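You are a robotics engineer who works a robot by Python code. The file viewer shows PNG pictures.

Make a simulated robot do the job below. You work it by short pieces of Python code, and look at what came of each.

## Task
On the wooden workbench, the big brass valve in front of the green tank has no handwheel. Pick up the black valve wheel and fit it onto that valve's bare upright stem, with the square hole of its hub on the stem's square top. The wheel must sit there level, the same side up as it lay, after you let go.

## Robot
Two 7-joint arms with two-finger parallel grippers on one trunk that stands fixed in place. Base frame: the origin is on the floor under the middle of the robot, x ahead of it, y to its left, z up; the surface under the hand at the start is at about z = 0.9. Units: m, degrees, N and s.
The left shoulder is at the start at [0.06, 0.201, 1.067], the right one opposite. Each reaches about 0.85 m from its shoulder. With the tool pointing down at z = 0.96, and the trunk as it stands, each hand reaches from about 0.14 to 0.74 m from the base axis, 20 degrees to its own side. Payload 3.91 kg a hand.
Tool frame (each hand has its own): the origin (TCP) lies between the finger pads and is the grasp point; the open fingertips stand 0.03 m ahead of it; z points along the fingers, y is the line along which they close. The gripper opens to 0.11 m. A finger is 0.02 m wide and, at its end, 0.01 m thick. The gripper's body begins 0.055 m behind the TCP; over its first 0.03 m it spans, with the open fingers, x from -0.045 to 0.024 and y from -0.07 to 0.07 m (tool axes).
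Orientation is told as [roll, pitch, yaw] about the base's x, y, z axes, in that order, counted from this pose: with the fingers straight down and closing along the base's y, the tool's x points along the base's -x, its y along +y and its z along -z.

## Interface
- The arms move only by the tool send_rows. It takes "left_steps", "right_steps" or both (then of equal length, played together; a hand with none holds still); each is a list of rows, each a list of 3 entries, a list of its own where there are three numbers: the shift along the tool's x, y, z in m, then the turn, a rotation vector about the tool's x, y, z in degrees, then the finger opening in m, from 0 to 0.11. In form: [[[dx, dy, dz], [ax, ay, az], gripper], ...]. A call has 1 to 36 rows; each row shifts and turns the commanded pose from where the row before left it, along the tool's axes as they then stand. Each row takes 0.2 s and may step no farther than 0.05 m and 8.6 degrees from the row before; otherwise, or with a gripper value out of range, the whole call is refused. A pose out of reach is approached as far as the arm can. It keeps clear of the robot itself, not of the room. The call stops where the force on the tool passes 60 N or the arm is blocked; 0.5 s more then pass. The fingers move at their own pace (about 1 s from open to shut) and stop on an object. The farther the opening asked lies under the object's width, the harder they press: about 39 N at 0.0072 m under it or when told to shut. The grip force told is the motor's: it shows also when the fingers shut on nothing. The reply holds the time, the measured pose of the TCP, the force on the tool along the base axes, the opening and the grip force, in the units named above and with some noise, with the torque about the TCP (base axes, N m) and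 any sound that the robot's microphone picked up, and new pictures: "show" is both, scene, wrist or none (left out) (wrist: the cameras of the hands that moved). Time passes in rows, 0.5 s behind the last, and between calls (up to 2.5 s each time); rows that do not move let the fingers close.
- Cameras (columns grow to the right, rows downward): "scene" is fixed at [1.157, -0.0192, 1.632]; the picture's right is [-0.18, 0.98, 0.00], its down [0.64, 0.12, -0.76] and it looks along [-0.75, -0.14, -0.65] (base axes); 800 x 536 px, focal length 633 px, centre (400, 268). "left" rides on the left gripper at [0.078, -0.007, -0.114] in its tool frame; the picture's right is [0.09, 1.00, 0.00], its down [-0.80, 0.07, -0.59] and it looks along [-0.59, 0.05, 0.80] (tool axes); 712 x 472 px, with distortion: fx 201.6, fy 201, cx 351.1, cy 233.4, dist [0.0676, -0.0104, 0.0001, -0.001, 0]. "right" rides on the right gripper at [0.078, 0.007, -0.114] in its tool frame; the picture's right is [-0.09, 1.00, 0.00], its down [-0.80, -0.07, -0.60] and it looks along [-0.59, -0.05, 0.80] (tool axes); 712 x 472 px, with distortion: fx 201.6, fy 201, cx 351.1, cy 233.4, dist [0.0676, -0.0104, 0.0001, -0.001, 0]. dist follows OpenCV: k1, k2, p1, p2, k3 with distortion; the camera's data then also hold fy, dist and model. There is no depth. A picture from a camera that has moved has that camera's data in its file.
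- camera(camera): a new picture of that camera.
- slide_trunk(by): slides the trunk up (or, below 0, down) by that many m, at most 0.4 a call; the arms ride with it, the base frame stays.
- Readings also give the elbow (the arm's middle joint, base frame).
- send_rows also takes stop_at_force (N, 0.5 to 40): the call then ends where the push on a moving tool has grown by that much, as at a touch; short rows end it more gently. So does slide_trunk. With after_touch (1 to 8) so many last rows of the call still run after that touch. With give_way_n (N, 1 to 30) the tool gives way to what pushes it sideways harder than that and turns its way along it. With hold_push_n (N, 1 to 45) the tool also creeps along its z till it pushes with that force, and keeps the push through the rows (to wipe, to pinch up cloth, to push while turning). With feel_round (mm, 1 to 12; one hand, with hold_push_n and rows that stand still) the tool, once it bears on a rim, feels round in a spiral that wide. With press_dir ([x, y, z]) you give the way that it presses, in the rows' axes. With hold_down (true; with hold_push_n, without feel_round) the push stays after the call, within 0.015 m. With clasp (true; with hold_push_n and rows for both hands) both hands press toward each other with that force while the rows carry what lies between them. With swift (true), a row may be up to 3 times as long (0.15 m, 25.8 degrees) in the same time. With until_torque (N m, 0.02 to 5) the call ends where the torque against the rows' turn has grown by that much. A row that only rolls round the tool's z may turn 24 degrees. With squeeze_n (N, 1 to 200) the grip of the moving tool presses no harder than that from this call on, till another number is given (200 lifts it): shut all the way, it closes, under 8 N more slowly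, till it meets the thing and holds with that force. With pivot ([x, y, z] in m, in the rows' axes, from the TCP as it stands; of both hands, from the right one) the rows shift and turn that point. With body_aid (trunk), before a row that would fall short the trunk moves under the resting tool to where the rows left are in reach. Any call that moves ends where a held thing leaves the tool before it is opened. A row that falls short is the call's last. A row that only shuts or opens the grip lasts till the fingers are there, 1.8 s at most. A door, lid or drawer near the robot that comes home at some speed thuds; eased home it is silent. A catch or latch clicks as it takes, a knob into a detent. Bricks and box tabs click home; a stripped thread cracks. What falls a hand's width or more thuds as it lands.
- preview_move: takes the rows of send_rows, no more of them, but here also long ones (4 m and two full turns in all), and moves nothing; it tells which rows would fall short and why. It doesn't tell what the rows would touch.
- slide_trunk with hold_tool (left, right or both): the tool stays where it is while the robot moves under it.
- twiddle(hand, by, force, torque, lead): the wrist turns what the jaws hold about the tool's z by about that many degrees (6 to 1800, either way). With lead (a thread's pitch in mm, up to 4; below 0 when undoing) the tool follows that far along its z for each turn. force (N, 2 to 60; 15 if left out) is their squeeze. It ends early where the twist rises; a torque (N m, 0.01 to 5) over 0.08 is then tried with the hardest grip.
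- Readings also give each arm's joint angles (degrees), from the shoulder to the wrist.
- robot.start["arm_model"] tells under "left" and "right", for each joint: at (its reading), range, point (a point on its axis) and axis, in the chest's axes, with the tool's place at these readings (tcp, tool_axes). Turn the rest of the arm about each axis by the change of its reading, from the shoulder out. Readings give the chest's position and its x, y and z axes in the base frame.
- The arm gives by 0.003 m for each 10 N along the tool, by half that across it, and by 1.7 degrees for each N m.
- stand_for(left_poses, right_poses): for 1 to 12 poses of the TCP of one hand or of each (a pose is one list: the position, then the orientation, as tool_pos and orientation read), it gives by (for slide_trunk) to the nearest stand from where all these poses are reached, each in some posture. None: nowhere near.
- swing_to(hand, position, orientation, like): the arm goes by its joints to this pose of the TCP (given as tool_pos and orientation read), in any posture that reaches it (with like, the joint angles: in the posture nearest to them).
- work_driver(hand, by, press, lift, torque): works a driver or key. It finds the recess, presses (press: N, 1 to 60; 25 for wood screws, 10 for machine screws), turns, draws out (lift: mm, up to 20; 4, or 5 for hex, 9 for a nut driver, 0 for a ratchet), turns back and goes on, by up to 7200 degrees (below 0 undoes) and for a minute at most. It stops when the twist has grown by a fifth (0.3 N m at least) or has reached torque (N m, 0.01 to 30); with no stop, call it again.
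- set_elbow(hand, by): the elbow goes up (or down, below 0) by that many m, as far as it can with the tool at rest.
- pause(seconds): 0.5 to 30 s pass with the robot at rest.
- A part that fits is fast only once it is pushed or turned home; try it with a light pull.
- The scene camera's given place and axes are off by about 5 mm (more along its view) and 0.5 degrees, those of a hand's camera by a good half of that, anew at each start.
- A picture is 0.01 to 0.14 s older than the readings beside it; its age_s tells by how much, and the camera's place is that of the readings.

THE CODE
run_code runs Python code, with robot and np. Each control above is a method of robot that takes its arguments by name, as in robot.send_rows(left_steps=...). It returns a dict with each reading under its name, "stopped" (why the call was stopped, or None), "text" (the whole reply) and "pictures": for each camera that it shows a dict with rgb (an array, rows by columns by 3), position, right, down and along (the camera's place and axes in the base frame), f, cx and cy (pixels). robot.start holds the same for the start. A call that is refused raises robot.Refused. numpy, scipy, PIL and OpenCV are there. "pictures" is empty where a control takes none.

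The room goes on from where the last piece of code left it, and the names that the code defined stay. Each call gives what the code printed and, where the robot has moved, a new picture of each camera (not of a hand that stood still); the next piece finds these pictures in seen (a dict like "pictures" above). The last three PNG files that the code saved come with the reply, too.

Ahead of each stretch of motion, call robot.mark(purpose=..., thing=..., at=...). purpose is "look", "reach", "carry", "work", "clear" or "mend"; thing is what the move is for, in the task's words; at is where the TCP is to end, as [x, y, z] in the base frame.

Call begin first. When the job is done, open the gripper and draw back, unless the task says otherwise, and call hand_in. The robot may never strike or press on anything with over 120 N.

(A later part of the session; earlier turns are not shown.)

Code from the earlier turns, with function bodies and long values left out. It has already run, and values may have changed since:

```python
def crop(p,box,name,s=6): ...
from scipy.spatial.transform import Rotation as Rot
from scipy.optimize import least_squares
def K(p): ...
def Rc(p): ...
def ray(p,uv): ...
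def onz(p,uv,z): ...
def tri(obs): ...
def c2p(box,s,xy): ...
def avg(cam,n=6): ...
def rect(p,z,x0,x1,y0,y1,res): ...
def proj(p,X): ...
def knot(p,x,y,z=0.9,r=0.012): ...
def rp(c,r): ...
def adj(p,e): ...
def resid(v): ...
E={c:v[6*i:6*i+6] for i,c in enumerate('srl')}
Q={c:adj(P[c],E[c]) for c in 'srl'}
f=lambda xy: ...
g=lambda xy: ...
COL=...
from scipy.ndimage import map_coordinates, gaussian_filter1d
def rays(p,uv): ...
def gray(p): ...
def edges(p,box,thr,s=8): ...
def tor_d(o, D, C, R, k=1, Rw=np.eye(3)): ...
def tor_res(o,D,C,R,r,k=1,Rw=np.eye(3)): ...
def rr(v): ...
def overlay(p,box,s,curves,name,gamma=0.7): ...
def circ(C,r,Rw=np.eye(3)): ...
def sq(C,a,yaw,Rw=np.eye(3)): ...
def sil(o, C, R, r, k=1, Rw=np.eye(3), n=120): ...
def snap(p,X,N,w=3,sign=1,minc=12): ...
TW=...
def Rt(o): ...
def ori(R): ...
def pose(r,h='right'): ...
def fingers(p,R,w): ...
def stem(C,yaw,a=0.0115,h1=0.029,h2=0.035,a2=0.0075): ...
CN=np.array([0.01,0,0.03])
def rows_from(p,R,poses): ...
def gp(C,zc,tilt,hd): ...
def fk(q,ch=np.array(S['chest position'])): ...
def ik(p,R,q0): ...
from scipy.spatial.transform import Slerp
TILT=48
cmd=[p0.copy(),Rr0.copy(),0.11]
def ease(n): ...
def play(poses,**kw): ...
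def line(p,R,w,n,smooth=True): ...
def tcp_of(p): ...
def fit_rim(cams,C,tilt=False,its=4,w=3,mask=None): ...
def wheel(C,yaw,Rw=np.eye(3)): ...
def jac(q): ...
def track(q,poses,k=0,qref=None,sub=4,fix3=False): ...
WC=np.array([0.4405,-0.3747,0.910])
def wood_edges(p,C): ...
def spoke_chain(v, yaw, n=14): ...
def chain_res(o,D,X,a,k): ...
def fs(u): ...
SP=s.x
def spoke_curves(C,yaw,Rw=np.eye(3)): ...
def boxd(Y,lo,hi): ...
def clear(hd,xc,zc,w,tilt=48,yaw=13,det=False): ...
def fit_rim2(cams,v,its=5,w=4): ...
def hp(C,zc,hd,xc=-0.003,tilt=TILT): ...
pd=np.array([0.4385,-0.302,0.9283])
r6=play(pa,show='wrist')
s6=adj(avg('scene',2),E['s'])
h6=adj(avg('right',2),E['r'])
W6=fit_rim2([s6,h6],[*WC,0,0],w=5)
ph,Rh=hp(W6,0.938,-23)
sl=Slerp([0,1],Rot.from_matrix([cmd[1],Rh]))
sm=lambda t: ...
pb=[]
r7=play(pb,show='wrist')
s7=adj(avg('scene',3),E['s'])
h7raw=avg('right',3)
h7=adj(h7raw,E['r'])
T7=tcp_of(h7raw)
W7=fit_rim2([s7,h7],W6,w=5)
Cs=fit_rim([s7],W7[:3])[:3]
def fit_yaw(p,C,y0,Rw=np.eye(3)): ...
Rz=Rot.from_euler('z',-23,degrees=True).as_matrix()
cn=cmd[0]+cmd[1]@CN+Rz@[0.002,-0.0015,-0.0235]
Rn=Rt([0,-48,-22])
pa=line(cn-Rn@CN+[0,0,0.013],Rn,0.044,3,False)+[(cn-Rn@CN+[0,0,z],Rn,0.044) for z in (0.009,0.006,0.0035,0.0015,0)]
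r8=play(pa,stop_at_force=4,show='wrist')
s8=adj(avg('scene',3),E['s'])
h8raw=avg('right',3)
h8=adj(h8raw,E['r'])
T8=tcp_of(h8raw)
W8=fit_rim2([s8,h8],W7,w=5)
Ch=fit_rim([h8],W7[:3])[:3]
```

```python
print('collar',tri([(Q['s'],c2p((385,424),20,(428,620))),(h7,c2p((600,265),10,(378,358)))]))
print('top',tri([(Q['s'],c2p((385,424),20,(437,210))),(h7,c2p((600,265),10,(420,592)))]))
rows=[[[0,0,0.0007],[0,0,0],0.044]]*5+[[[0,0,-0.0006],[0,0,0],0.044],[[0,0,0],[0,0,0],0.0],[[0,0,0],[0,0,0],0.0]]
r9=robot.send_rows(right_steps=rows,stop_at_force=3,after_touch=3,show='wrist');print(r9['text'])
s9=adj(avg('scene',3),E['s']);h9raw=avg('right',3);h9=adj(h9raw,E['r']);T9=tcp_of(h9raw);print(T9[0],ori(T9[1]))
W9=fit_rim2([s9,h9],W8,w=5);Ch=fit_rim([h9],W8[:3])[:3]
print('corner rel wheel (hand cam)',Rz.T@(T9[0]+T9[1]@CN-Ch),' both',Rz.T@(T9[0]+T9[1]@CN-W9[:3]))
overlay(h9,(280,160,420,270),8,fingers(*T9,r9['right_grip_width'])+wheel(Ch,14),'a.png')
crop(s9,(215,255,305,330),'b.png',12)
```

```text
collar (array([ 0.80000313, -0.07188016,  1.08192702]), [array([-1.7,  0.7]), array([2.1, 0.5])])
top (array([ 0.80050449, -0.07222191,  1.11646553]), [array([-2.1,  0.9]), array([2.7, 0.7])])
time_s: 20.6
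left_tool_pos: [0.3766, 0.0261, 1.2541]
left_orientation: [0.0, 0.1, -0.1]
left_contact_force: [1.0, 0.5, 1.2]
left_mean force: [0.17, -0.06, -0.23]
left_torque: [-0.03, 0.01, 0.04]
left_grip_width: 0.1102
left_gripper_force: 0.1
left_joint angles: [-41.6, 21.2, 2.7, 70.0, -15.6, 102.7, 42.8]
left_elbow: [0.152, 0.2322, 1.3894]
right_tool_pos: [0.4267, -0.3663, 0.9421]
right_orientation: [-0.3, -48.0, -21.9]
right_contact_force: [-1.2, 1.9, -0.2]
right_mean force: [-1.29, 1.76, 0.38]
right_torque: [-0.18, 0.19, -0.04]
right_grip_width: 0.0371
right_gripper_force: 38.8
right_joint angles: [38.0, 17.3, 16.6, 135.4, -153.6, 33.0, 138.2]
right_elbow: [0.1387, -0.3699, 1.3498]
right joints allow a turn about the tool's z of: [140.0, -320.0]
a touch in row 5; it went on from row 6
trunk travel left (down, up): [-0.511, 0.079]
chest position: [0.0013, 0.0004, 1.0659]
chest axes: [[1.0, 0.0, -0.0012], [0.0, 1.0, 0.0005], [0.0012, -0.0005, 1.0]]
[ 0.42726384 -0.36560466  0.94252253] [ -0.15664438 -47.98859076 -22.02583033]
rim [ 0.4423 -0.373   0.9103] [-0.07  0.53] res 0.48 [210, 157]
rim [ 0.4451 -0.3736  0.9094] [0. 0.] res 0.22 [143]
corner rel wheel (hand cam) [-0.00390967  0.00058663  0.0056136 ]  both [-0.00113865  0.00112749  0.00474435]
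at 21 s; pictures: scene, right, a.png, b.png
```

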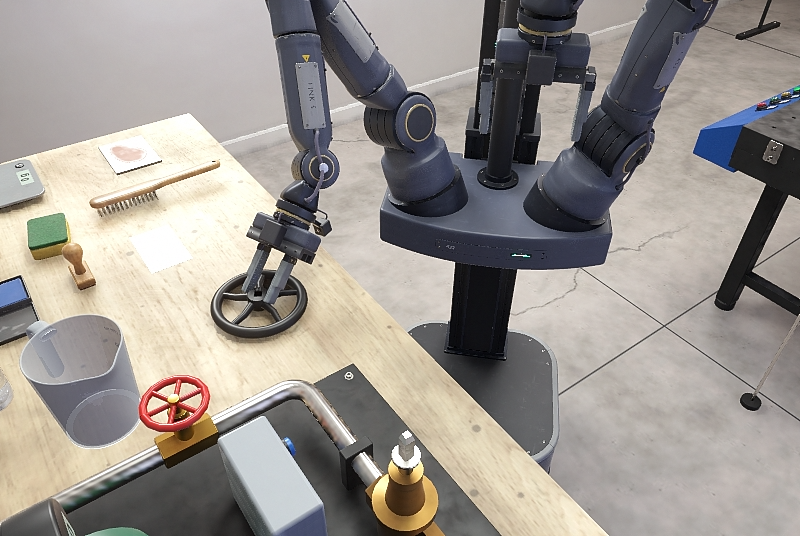

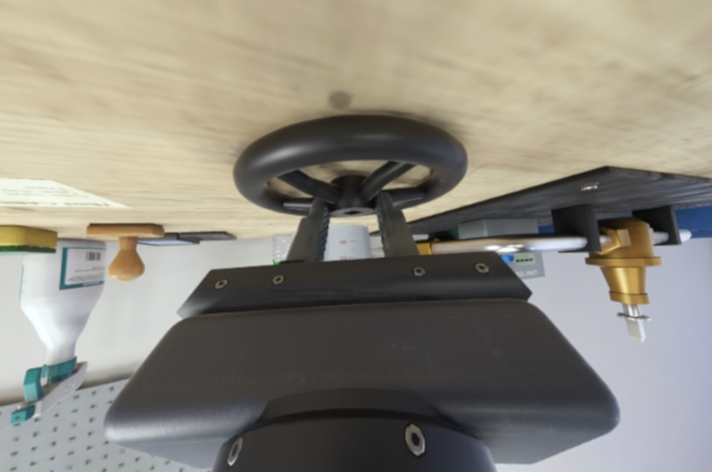

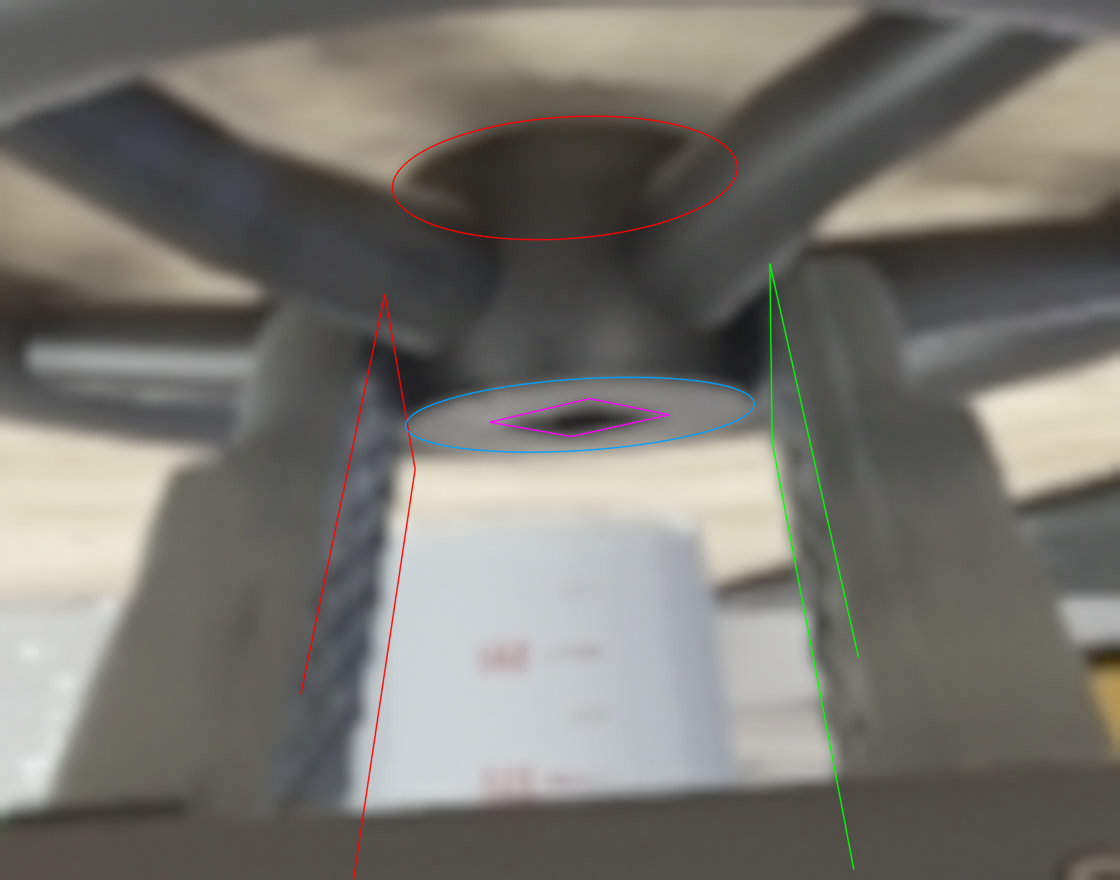

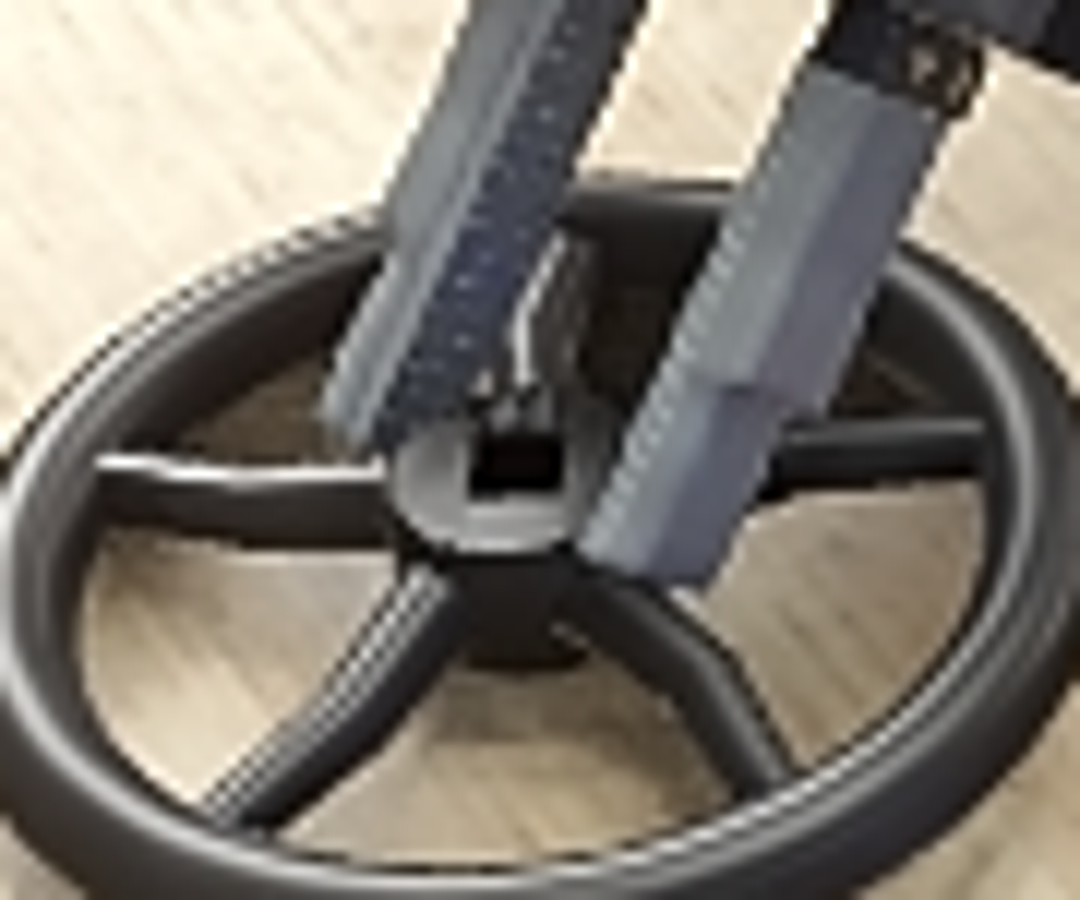

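```python
cmd[:]=[np.array([0.4275,-0.3668,0.9418]),Rt([0,-48,-22]),0.0]
robot.mark(purpose='carry',thing='black valve wheel to the stem of the big brass valve',at=hp(COL,1.0925,11)[0].tolist())
r10=play(line(cmd[0]+[0,0,0.022],cmd[1],0.0,6),show='wrist')
s10=adj(avg('scene',3),E['s']);h10raw=avg('right',3);h10=adj(h10raw,E['r']);T10=tcp_of(h10raw);print(T10[0],ori(T10[1]))
def inhand(h,T,v0):
    v=fit_rim2([h],v0,w=4);Rw=Rot.from_rotvec([v[3],v[4],0]).as_matrix();L=Rt([0,-48,0])@T[1].T
    print(' in hand: centre-corner mm',(L@(v[:3]-T[0]-T[1]@CN)*1000).round(2),'axis deg',np.degrees(L@Rw[:,2])[:2].round(2));return v
v9=inhand(h9,T9,[*Ch,0,0])
hh=r10['pictures']['right'];inhand(adj(hh,E['r']),tcp_of(hh),[*(Ch+T10[0]-T9[0]),0,0])
v10=inhand(h10,T10,[*(Ch+T10[0]-T9[0]),0,0])
crop(h10,(220,95,480,270),'a.png',4)
```

```text
time_s: 22.1
left_tool_pos: [0.3763, 0.0243, 1.253]
left_orientation: [0.1, 0.1, -0.1]
left_contact_force: [0.2, -0.1, 0.8]
left_torque: [0.01, 0.02, 0.0]
left_grip_width: 0.1102
left_gripper_force: 0.1
left_joint angles: [-41.7, 21.1, 2.8, 70.1, -15.6, 102.7, 42.8]
left_elbow: [0.152, 0.2322, 1.3894]
right_tool_pos: [0.4248, -0.3669, 0.9643]
right_orientation: [0.0, -48.0, -22.2]
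right_contact_force: [0.0, -0.3, -11.6]
right_torque: [0.09, 0.16, -0.02]
right_grip_width: 0.0371
right_gripper_force: 38.9
right_joint angles: [36.6, 12.2, 16.2, 135.1, -148.5, 28.3, 134.7]
right_elbow: [0.1133, -0.3546, 1.3633]
right joints allow a turn about the tool's z of: [140.0, -320.0]
trunk travel left (down, up): [-0.511, 0.079]
chest position: [0.0025, -0.0006, 1.0662]
chest axes: [[1.0, 0.0, -0.0018], [0.0, 1.0, 0.0012], [0.0018, -0.0012, 1.0]]
cmd [ 0.4275 -0.3668  0.9638] [  0. -48. -22.]
[ 0.42638198 -0.36786507  0.96482244] [  0.34526634 -48.00269394 -22.42253914]
rim [ 0.4447 -0.3734  0.9095] [0.06 0.28] res 0.18 [152]
 in hand: centre-corner mm [ 3.51 -0.56 -5.56] axis deg [ 0.27 -0.05]
rim [ 0.4438 -0.3754  0.9318] [0.23 0.07] res 0.22 [195]
 in hand: centre-corner mm [ 3.43 -0.57 -5.49] axis deg [0.15 0.04]
rim [ 0.4439 -0.3754  0.9318] [0.23 0.06] res 0.22 [198]
 in hand: centre-corner mm [ 3.45 -0.56 -5.5 ] axis deg [0.14 0.04]
at 22 s; pictures: scene, right, a.png
```

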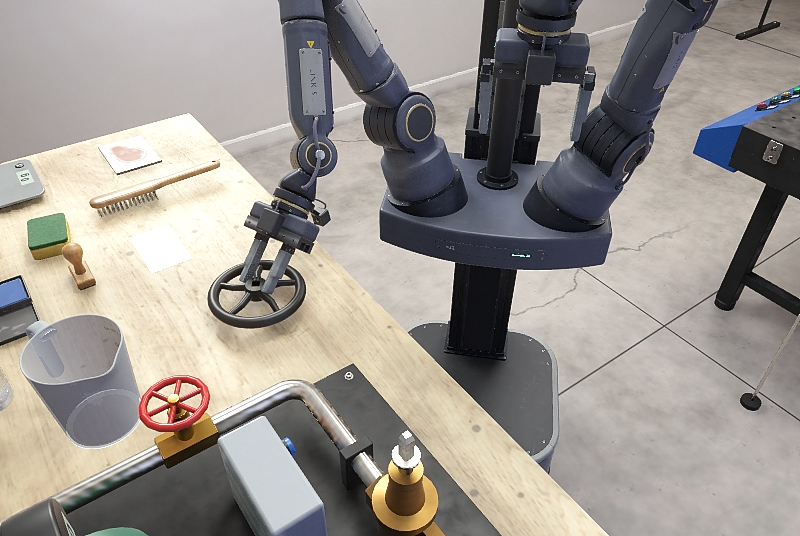

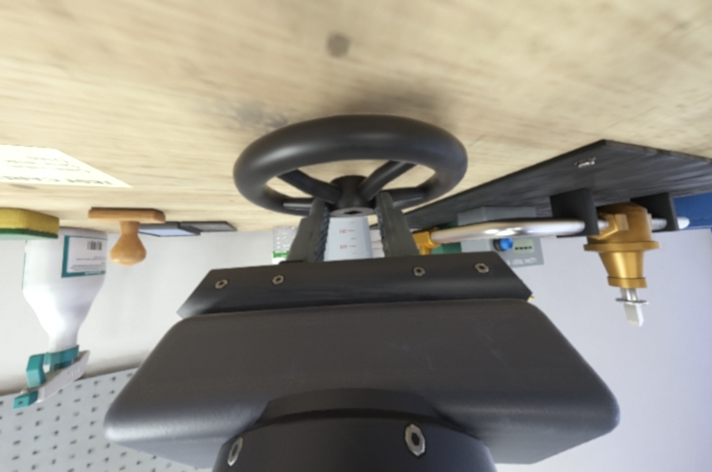

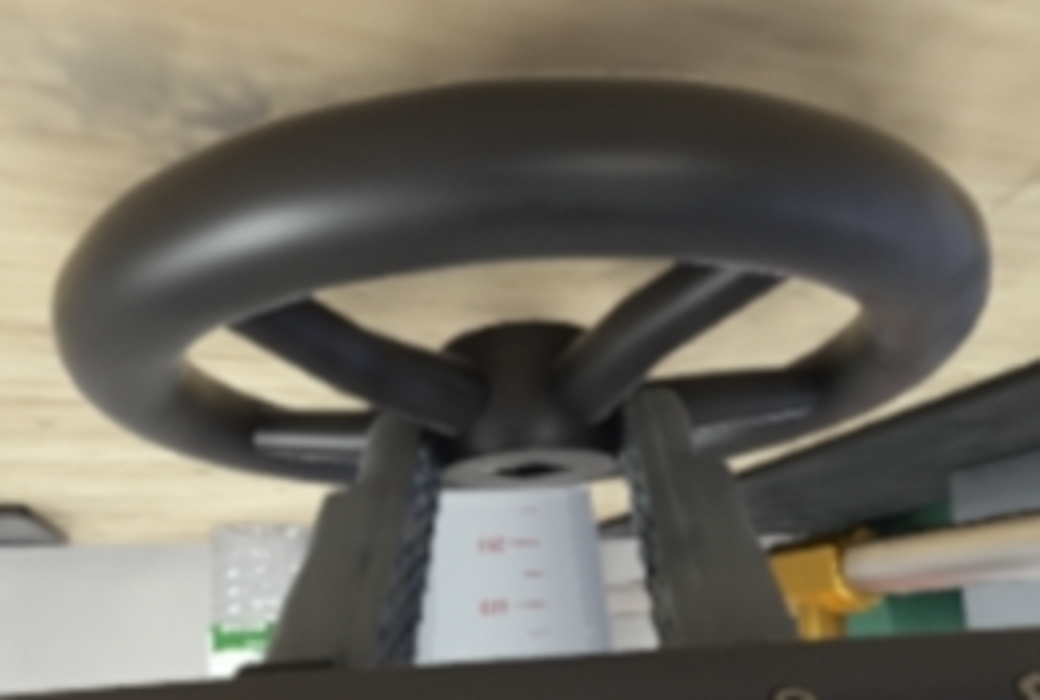

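```python
ST=np.array([0.7998,-0.0712,1.082]);HF=10.5
c0=cmd[0]+cmd[1]@CN;pe,Re=hp(ST,1.139,HF);c3=pe+Re@CN
def carry(c1,c2,ta,tb,n=30):
    u=np.linspace(0,1,121)[:,None];B=(1-u)**3*c0+3*(1-u)**2*u*c1+3*(1-u)*u*u*c2+u**3*c3
    def ps_(us):
        out=[]
        for t in us:
            c=np.array([np.interp(t,u[:,0],B[:,i]) for i in range(3)]);R=Rt([0,-48,-22+(HF+22)*sm((t-ta)/(tb-ta))]);out.append((c-R@CN,R,0.0))
        return out
    tt=np.arange(1,n+1)/n;vel=np.minimum(1,np.minimum((tt-0.5/n)/0.15,(1-tt+0.5/n)/0.3));us=np.cumsum(vel)/vel.sum()
    return ps_(us)
pc=carry(c0+[0.02,0.07,0.13],c3+[-0.19,-0.09,0.05],0.35,1.0)
qs_=track(np.array(r10['right_joint angles']),pc)
for (p,R,_),q in zip(pc,qs_):print((p+R@CN).round(3),q.round(),fk(q)[2][[3,5]].round(2).tolist())
print(abs(np.diff(qs_,axis=0)).max(0).round(1));print(robot.preview_move(right_steps=rows_from(cmd[0],cmd[1],pc))['text'])
```

```text
[ 0.442 -0.372  0.938] [  36.   12.   16.  134. -147.   28.  133.] [[0.12, -0.35, 1.36], [0.29, -0.31, 1.1]]
[ 0.443 -0.369  0.944] [  35.   11.   16.  134. -144.   27.  132.] [[0.11, -0.35, 1.36], [0.29, -0.31, 1.11]]
[ 0.445 -0.363  0.953] [  33.   10.   15.  134. -139.   26.  128.] [[0.11, -0.34, 1.37], [0.29, -0.3, 1.12]]
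[ 0.449 -0.355  0.966] [  30.    8.   15.  133. -132.   25.  122.] [[0.1, -0.34, 1.37], [0.29, -0.29, 1.13]]
[ 0.454 -0.345  0.982] [  26.    6.   16.  132. -121.   26.  114.] [[0.09, -0.33, 1.38], [0.3, -0.28, 1.15]]
[ 0.461 -0.333  0.998] [  23.    5.   17.  130. -111.   27.  106.] [[0.09, -0.33, 1.38], [0.31, -0.27, 1.16]]
[ 0.469 -0.322  1.014] [  21.    4.   18.  128. -102.   29.   99.] [[0.08, -0.32, 1.38], [0.31, -0.26, 1.18]]
[ 0.479 -0.309  1.029] [ 19.   4.  20. 126. -95.  31.  93.] [[0.08, -0.32, 1.38], [0.32, -0.25, 1.19]]
[ 0.489 -0.296  1.044] [ 17.   5.  22. 123. -89.  34.  89.] [[0.09, -0.32, 1.38], [0.33, -0.23, 1.21]]
[ 0.501 -0.283  1.058] [ 15.   6.  23. 120. -85.  38.  86.] [[0.1, -0.32, 1.38], [0.35, -0.22, 1.22]]
[ 0.514 -0.27   1.071] [ 13.   8.  25. 116. -82.  41.  84.] [[0.11, -0.33, 1.38], [0.36, -0.21, 1.24]]
[ 0.527 -0.256  1.084] [ 11.  10.  26. 113. -79.  43.  81.] [[0.12, -0.33, 1.37], [0.37, -0.2, 1.25]]
[ 0.542 -0.242  1.096] [ 10.  12.  27. 109. -77.  45.  78.] [[0.13, -0.33, 1.37], [0.38, -0.19, 1.26]]
[ 0.558 -0.228  1.107] [  9.  14.  28. 105. -76.  46.  74.] [[0.14, -0.32, 1.37], [0.4, -0.18, 1.27]]
[ 0.575 -0.213  1.116] [  8.  16.  29. 101. -74.  47.  70.] [[0.15, -0.32, 1.37], [0.41, -0.17, 1.28]]
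[ 0.592 -0.199  1.125] [  7.  19.  30.  97. -73.  47.  66.] [[0.17, -0.32, 1.36], [0.43, -0.16, 1.29]]
[ 0.611 -0.185  1.133] [  7.  22.  32.  92. -71.  47.  61.] [[0.18, -0.32, 1.36], [0.44, -0.16, 1.3]]
[ 0.63  -0.171  1.139] [  6.  25.  33.  87. -70.  48.  56.] [[0.2, -0.32, 1.35], [0.46, -0.15, 1.3]]
[ 0.65  -0.156  1.144] [  6.  29.  34.  82. -69.  48.  50.] [[0.22, -0.32, 1.34], [0.48, -0.15, 1.31]]
[ 0.671 -0.142  1.148] [  5.  33.  35.  77. -67.  48.  45.] [[0.24, -0.31, 1.33], [0.5, -0.14, 1.31]]
[ 0.692 -0.129  1.15 ] [  4.  37.  36.  71. -66.  49.  40.] [[0.26, -0.31, 1.32], [0.52, -0.14, 1.31]]
[ 0.713 -0.116  1.15 ] [  3.  41.  37.  64. -66.  50.  35.] [[0.28, -0.3, 1.3], [0.55, -0.13, 1.32]]
[ 0.732 -0.105  1.15 ] [  1.  45.  38.  58. -65.  51.  30.] [[0.3, -0.29, 1.29], [0.57, -0.13, 1.31]]
[ 0.749 -0.096  1.148] [ -0.  49.  39.  52. -65.  52.  26.] [[0.31, -0.28, 1.28], [0.58, -0.12, 1.31]]
[ 0.763 -0.088  1.146] [ -2.  52.  39.  47. -64.  53.  23.] [[0.33, -0.26, 1.27], [0.6, -0.12, 1.31]]
[ 0.775 -0.082  1.144] [ -4.  55.  39.  42. -64.  54.  20.] [[0.34, -0.25, 1.25], [0.61, -0.11, 1.31]]
[ 0.785 -0.078  1.142] [ -5.  57.  39.  37. -64.  55.  18.] [[0.34, -0.24, 1.25], [0.62, -0.11, 1.31]]
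[ 0.791 -0.074  1.14 ] [ -6.  59.  40.  34. -64.  56.  17.] [[0.35, -0.23, 1.24], [0.63, -0.1, 1.31]]
[ 0.795 -0.072  1.139] [ -7.  60.  40.  31. -64.  56.  16.] [[0.35, -0.23, 1.24], [0.63, -0.1, 1.3]]
[ 0.797 -0.072  1.139] [ -7.  61.  40.  31. -64.  56.  15.] [[0.35, -0.22, 1.23], [0.63, -0.1, 1.3]]
[ 3.4  4.3  1.8  6.3 10.6  3.4  8.2]
every row is in reach
at 22 s; pictures: scene
```

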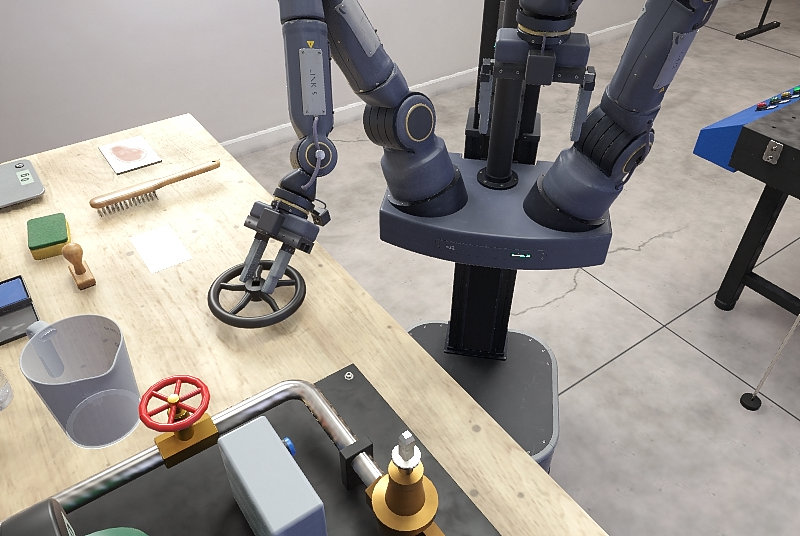

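```python
r11=play(pc,show='wrist')
s11=adj(avg('scene',4),E['s']);h11raw=avg('right',4);h11=adj(h11raw,E['r']);T11=tcp_of(h11raw);print(T11[0],ori(T11[1]))
WH=T10[1].T@(v10[:3]-T10[0])
v11=inhand(h11,T11,[*(T11[0]+T11[1]@WH),0,0])
crop(h11,(300,140,400,230),'a.png',10)
crop(s11,(320,330,500,520),'b.png',6)
overlay(h11,(220,20,480,240),5,stem(ST,46.5)+wheel(v11[:3],46.5),'c.png')
```

```text
time_s: 28.9
left_tool_pos: [0.3775, 0.0267, 1.2535]
left_orientation: [0.0, 0.1, -0.1]
left_contact_force: [0.3, -0.3, -0.2]
left_torque: [0.01, 0.03, -0.01]
left_grip_width: 0.1102
left_gripper_force: 0.0
left_joint angles: [-41.8, 20.9, 2.8, 70.3, -15.6, 102.7, 43.0]
left_elbow: [0.1507, 0.2358, 1.3921]
right_tool_pos: [0.7802, -0.0736, 1.1666]
right_orientation: [-0.2, -48.1, 10.8]
right_contact_force: [0.1, -0.2, -12.6]
right_torque: [-0.03, 0.19, 0.01]
right_grip_width: 0.0371
right_gripper_force: 39.1
right_joint angles: [-6.9, 59.4, 39.0, 33.4, -64.0, 55.4, 16.7]
right_elbow: [0.3497, -0.2261, 1.2399]
right joints allow a turn about the tool's z of: [160.0, -190.0]
trunk travel left (down, up): [-0.511, 0.079]
chest position: [0.0036, -0.0006, 1.067]
chest axes: [[1.0, 0.0, -0.0033], [0.0, 1.0, 0.0002], [0.0033, -0.0002, 1.0]]
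cmd [ 0.7815 -0.0746  1.1665] [ -0.  -48.   10.5]
[ 0.780419   -0.07384166  1.1678198 ] [ -0.19956968 -48.1521825   10.7471373 ]
rim [ 0.7995 -0.0714  1.1349] [ 0.43 -0.32] res 0.28 [95]
 in hand: centre-corner mm [ 3.5  -1.02 -5.46] axis deg [-0.24 -0.5 ]
at 29 s; pictures: scene, right, a.png, b.png, c.png
```

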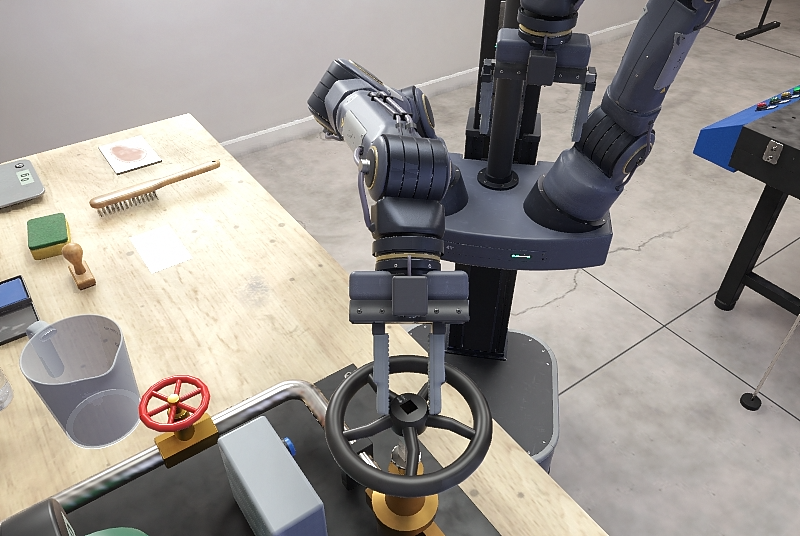

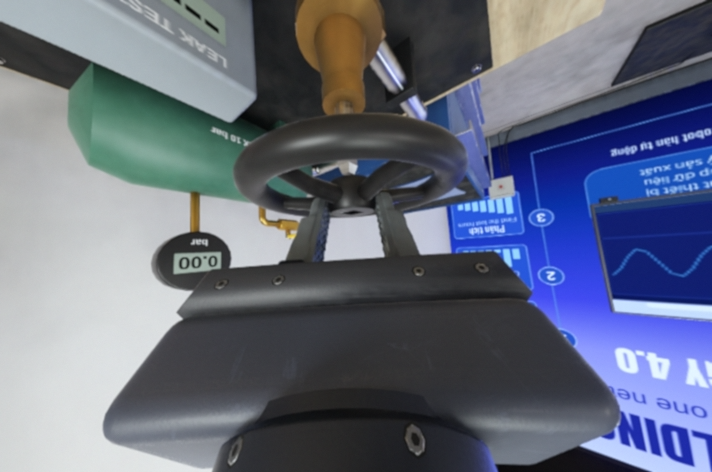

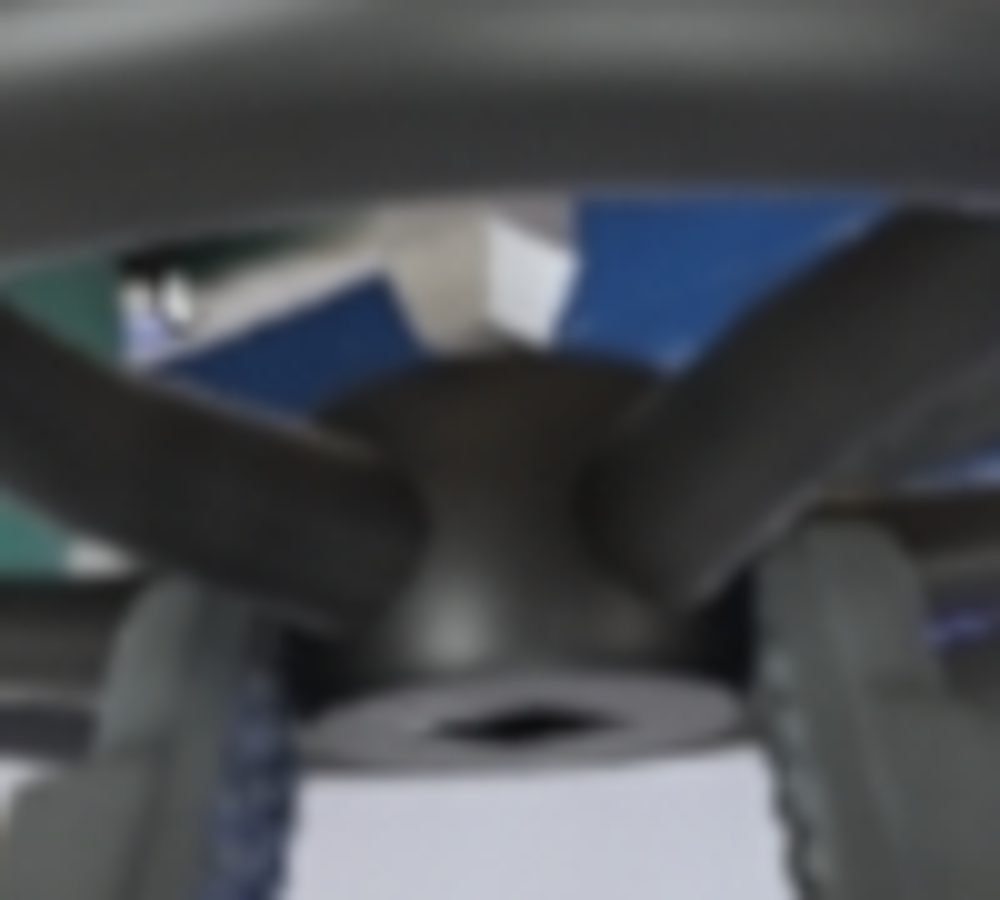

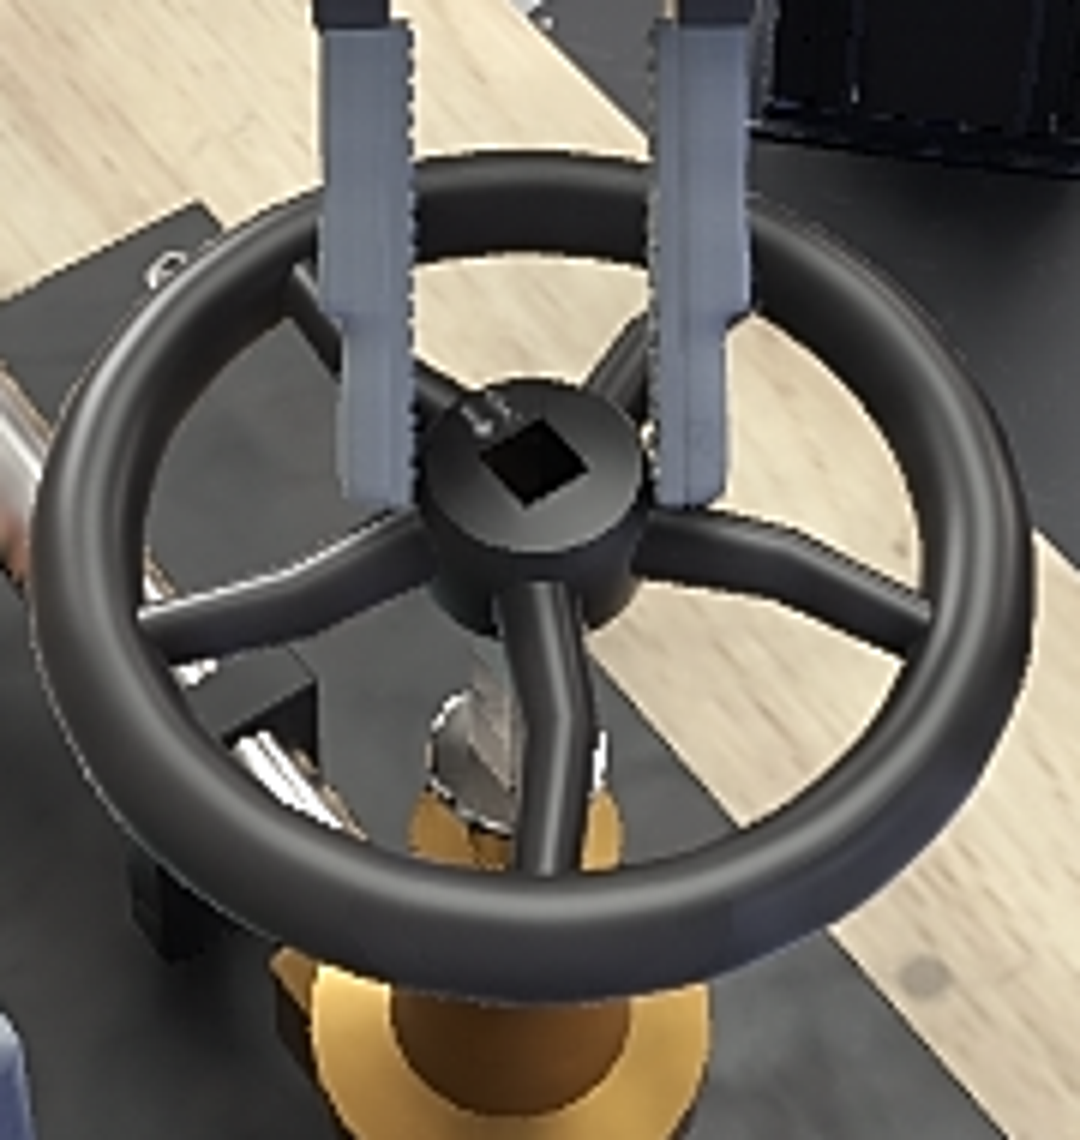

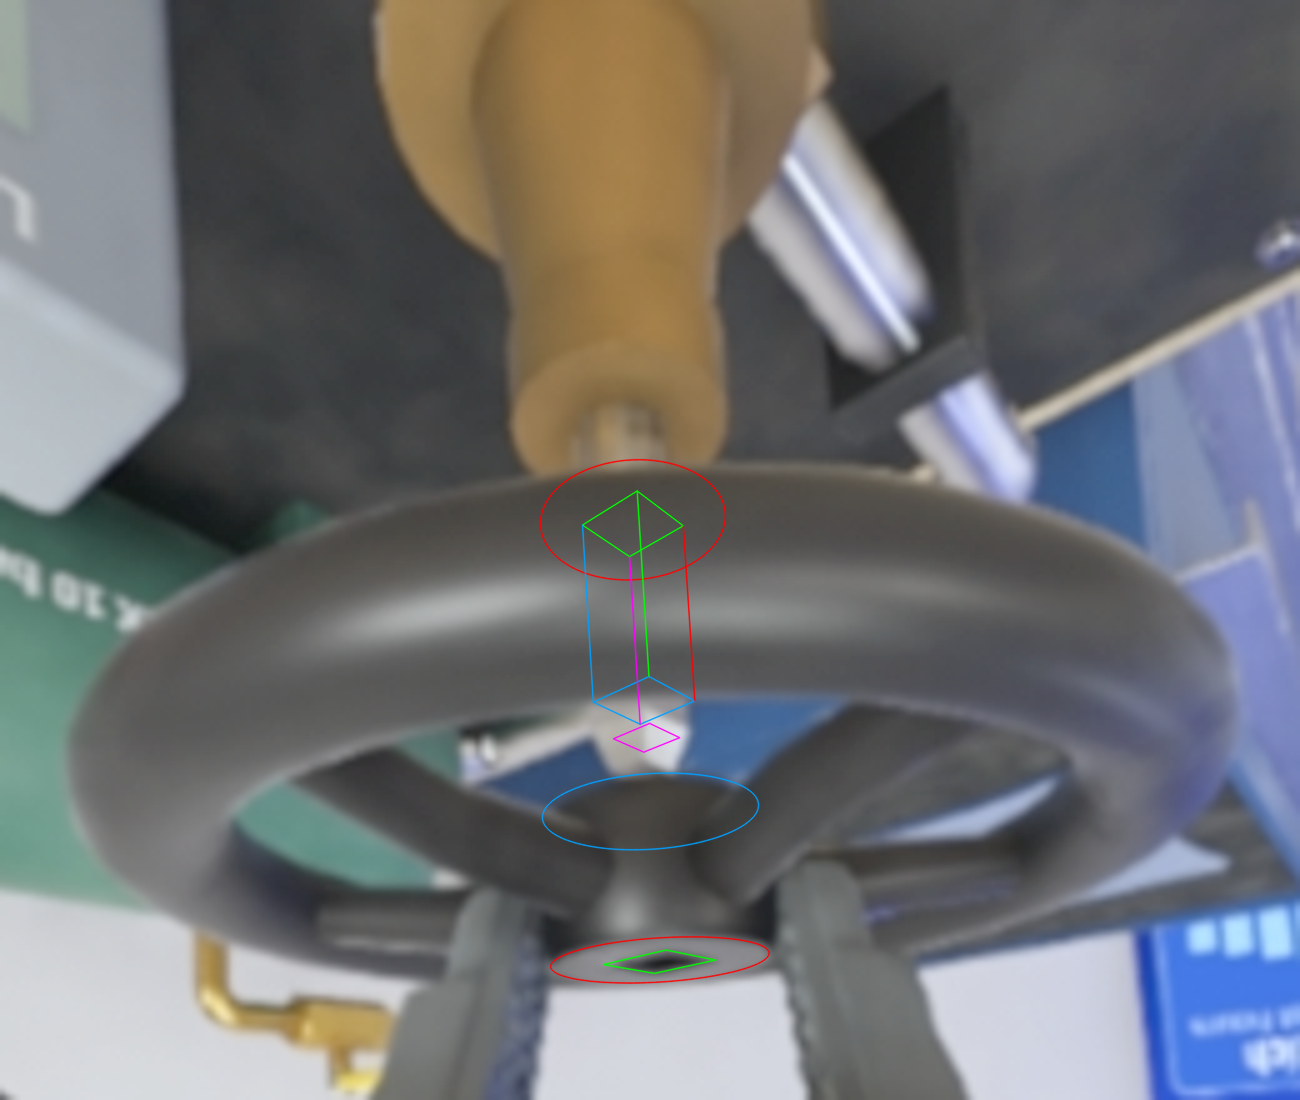

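```python
fh=lambda q:c2p((300,140),10,q);fs0=lambda q:c2p((385,424),20,q);fs1=lambda q:c2p((320,330),6,q)
pts={}
for nm,a,b in (('top',(488,349),fs0((438,209))),('cl',(385,268),fs0((275,282))),('cr',(577,262),fs0((603,325))),('hub',(528,722),fs1((534,463))),('hl',(418,731),fs1((480,458))),('hr',(638,716),fs1((588,467)))):
    X,e=tri([(h11,fh(a)),(s11,b)]);pts[nm]=X;print(nm,X.round(4),e)
X,e=tri([(h11,c2p((220,20),5,(620,417))),(s11,g((368,432)))]);print('gland',X.round(4),e)
hc=[onz(s11,fs1(q),pts['hub'][2]) for q in ((541,418),(588,467),(527,508),(480,458))]
ang=lambda d:(np.degrees(np.arctan2(d[1],d[0]))+45)%90
print('hole yaw',ang(hc[2]-hc[0]),ang(hc[1]-hc[3]),'side',np.linalg.norm(hc[1]-hc[3])/2**.5,np.linalg.norm(hc[2]-hc[0])/2**.5)
tc=[onz(s11,fs0(q),pts['top'][2]) for q in ((452,118),(545,220),(418,303),(333,197))];print('stem top yaw',ang(tc[2]-tc[0]),ang(tc[1]-tc[3]))
zc=(pts['cl'][2]+pts['cr'][2])/2
for p,qq in ((s11,[fs0(q) for q in ((275,282),(603,325),(408,430))]),(h11,[fh(q) for q in ((385,268),(577,262),(488,218))])):
    a,b,c=[onz(p,q,zc) for q in qq];print('stem yaw',ang(b-a),ang(c-(a+b)/2),np.linalg.norm(b-a)/2**.5)
print('lateral, scene only',onz(s11,fs1((534,463)),pts['hub'][2])-onz(s11,fs0((438,209)),pts['top'][2]))
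print('lateral, hand only',onz(h11,fh((528,722)),pts['hub'][2])-onz(h11,fh((488,349)),pts['top'][2]))
fit_rim2([s11],v11,w=3)
overlay(s11,(380,385,440,470),12,[circ(onz(s11,fs1((534,463)),pts['hub'][2]),0.017),sq(onz(s11,fs1((534,463)),pts['hub'][2]),0.0122,46.5)],'a.png',0.6)
tt=onz(s11,fs0((438,209)),pts['top'][2]);overlay(Q['s'],(385,424,428,474),20,stem(tt-[0,0,0.034],46.5,0.0112,0.0265,0.034,0.007),'b.png',1.3)
tt=onz(h11,fh((488,349)),pts['top'][2]);overlay(h11,(325,150,375,190),20,stem(tt-[0,0,0.034],46.5,0.0112,0.0265,0.034,0.007),'c.png',1)
```

```text
top [ 0.8028 -0.0707  1.1217] [array([ 1.1, -0.1]), array([-0.9, -0. ])]
cl [ 0.8033 -0.0785  1.1146] [array([ 1.2, -0.1]), array([-1. , -0.1])]
cr [ 0.8029 -0.0627  1.1144] [array([ 1.3, -0.1]), array([-1.1,  0. ])]
hub [ 0.7955 -0.0704  1.1539] [array([ 1.2, -0.1]), array([-1., -0.])]
hl [ 0.7961 -0.0788  1.1542] [array([ 1.2, -0.1]), array([-1. , -0.1])]
hr [ 0.7948 -0.062   1.1539] [array([ 1.1, -0. ]), array([-0.9,  0. ])]
gland [ 0.8022 -0.0709  1.0621] [array([ 1.2, -0.1]), array([-1., -0.])]
hole yaw 46.97862644116378 49.24537614874248 side 0.011840770838780839 0.012225307218091768
stem top yaw 45.50792624923707 47.75676791941578
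stem yaw 46.302956198680135 42.64789567451814 0.011216684969378339
stem yaw 48.6276769374428 47.72419769082447 0.011065220996538882
lateral, scene only [-0.00734559  0.00028694  0.03227797]
lateral, hand only [-0.00735221  0.00025608  0.03227797]
rim [ 0.7951 -0.0695  1.1351] [-0.27 -0.67] res 0.18 [187]
at 29 s; pictures: a.png, b.png, c.png
```

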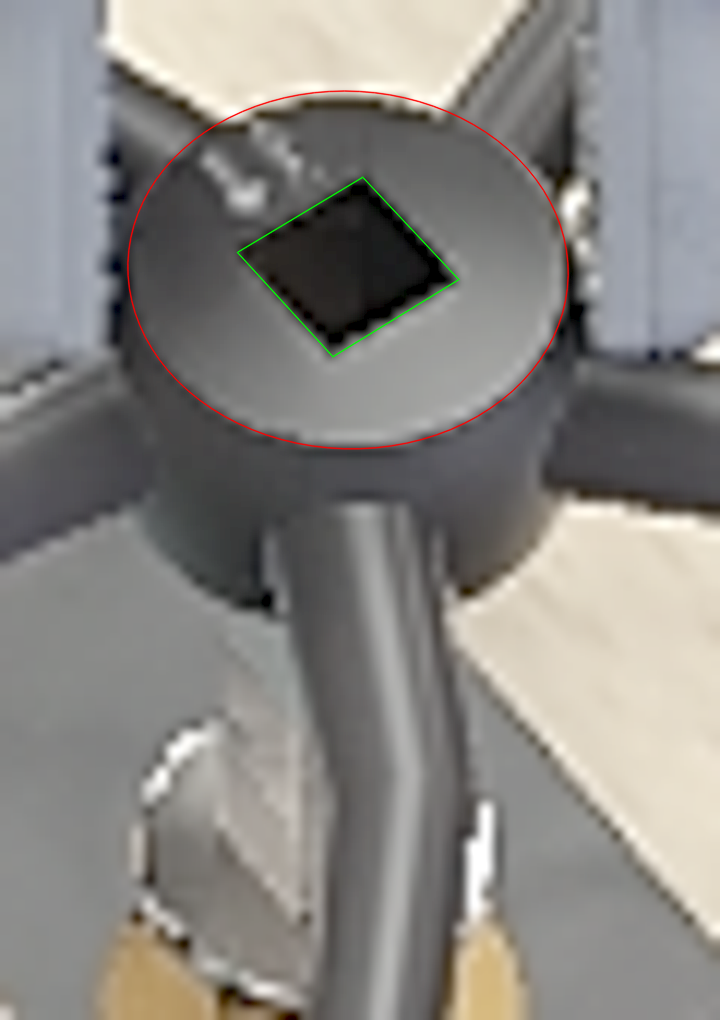

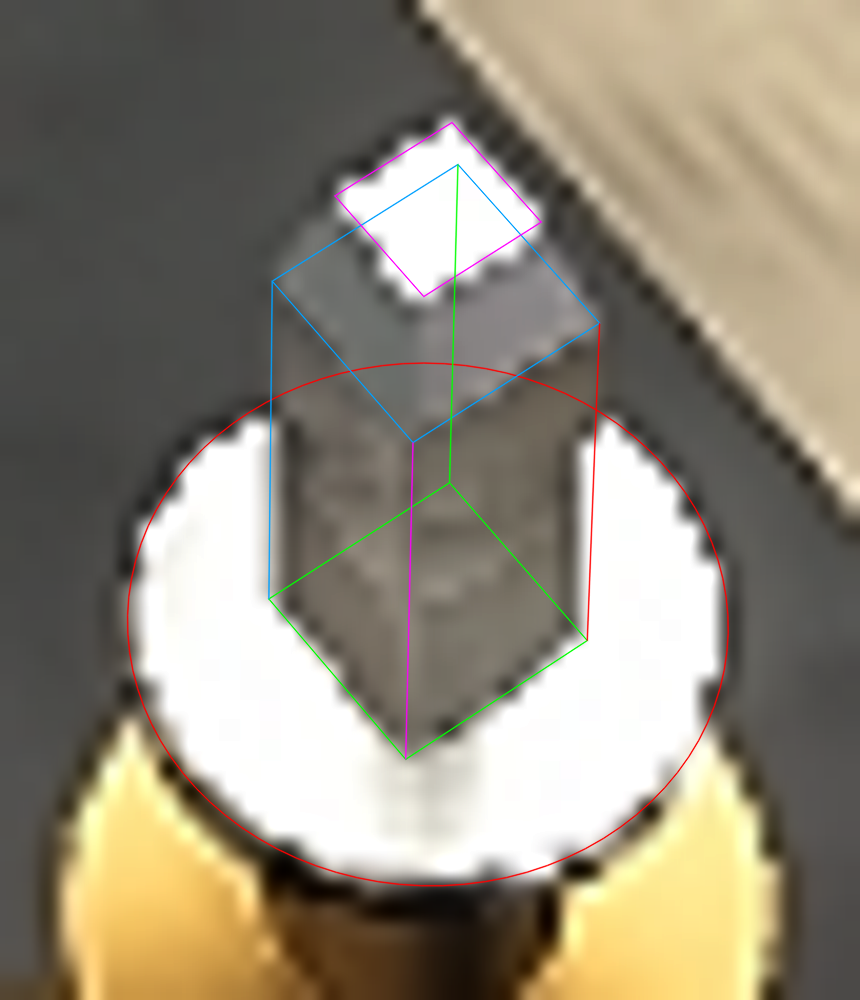

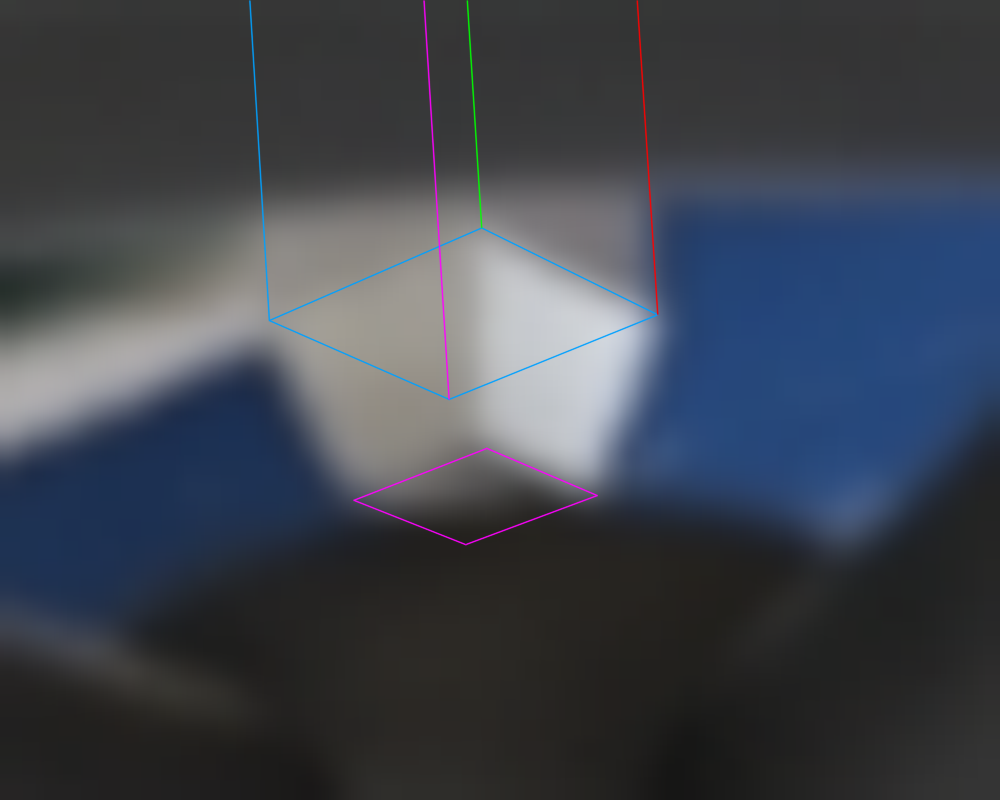

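```python
cn=cmd[0]+cmd[1]@CN+[0.0074,-0.0003,-0.0045];Rn=Rt([0,-47.8,10.1])
r12=play(line(cn-Rn@CN,Rn,0.0,4),show='wrist')
s12=adj(avg('scene',4),E['s']);h12raw=avg('right',4);h12=adj(h12raw,E['r']);T12=tcp_of(h12raw);print(T12[0],ori(T12[1]))
def shift(pa,pb,uv,guess=(0,0),r=11):
    ga,gb=gray(pa),gray(pb);xs,ys=np.meshgrid(np.arange(-r,r+1),np.arange(-r,r+1));A=map_coordinates(ga,[ys+uv[1],xs+uv[0]],order=1);A=(A-A.mean())/A.std()
    def f(d):
        B=map_coordinates(gb,[ys+uv[1]+d[1],xs+uv[0]+d[0]],order=1);return ((B-B.mean())/B.std()-A).ravel()
    best=min(((np.sum(f((guess[0]+i,guess[1]+j))**2),guess[0]+i,guess[1]+j) for i in range(-8,9) for j in range(-8,9)))
    s=least_squares(f,np.array(best[1:])+0.01,diff_step=None);return uv+s.x
hub_s=shift(s11,s12,fs1((534,463)),(0,10));hub_h=shift(h11,h12,fh((528,722)));gl=shift(h11,h12,c2p((220,20),5,(620,380)),(0,5),14)-c2p((220,20),5,(620,380))
print(hub_s,hub_h-fh((528,722)),gl)
Xh=tri([(h12,hub_h),(s12,hub_s)]);print(Xh)
crop(h12,(300,140,400,230),'a.png',10)
crop(h12,(300,50,400,130),'b.png',10);crop(h11,(300,50,400,130),'c.png',10)
```

```text
time_s: 30.2
left_tool_pos: [0.3776, 0.0267, 1.2534]
left_orientation: [0.0, 0.1, -0.1]
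left_contact_force: [0.2, 0.7, 0.2]
left_torque: [-0.01, 0.01, 0.02]
left_grip_width: 0.1102
left_gripper_force: 0.0
left_joint angles: [-41.8, 20.9, 2.8, 70.3, -15.6, 102.7, 43.0]
left_elbow: [0.1507, 0.2358, 1.3921]
right_tool_pos: [0.788, -0.0725, 1.1611]
right_orientation: [-0.3, -48.1, 10.4]
right_contact_force: [0.0, 0.8, -12.0]
right_torque: [-0.05, 0.23, -0.03]
right_grip_width: 0.0371
right_gripper_force: 38.5
right_joint angles: [-7.8, 61.2, 38.7, 30.2, -64.0, 55.8, 15.7]
right_elbow: [0.3531, -0.2203, 1.2351]
right joints allow a turn about the tool's z of: [160.0, -180.0]
trunk travel left (down, up): [-0.511, 0.079]
chest position: [0.0037, -0.0006, 1.067]
chest axes: [[1.0, 0.0, -0.0034], [0.0, 1.0, 0.0001], [0.0034, -0.0001, 1.0]]
cmd [ 0.789  -0.0748  1.1621] [ -0.  -47.8  10.1]
[ 0.78764472 -0.0712778   1.16266821] [ -0.13529268 -48.04972069  10.22082495]
[408.85892716 416.29867239] [-0.03875029  0.00014724] [-0.9793874  -1.59927855]
(array([ 0.80228434, -0.06847813,  1.14884138]), [array([ 0.6, -0. ]), array([-0.5, -0. ])])
at 30 s; pictures: scene, right, a.png, b.png, c.png
```

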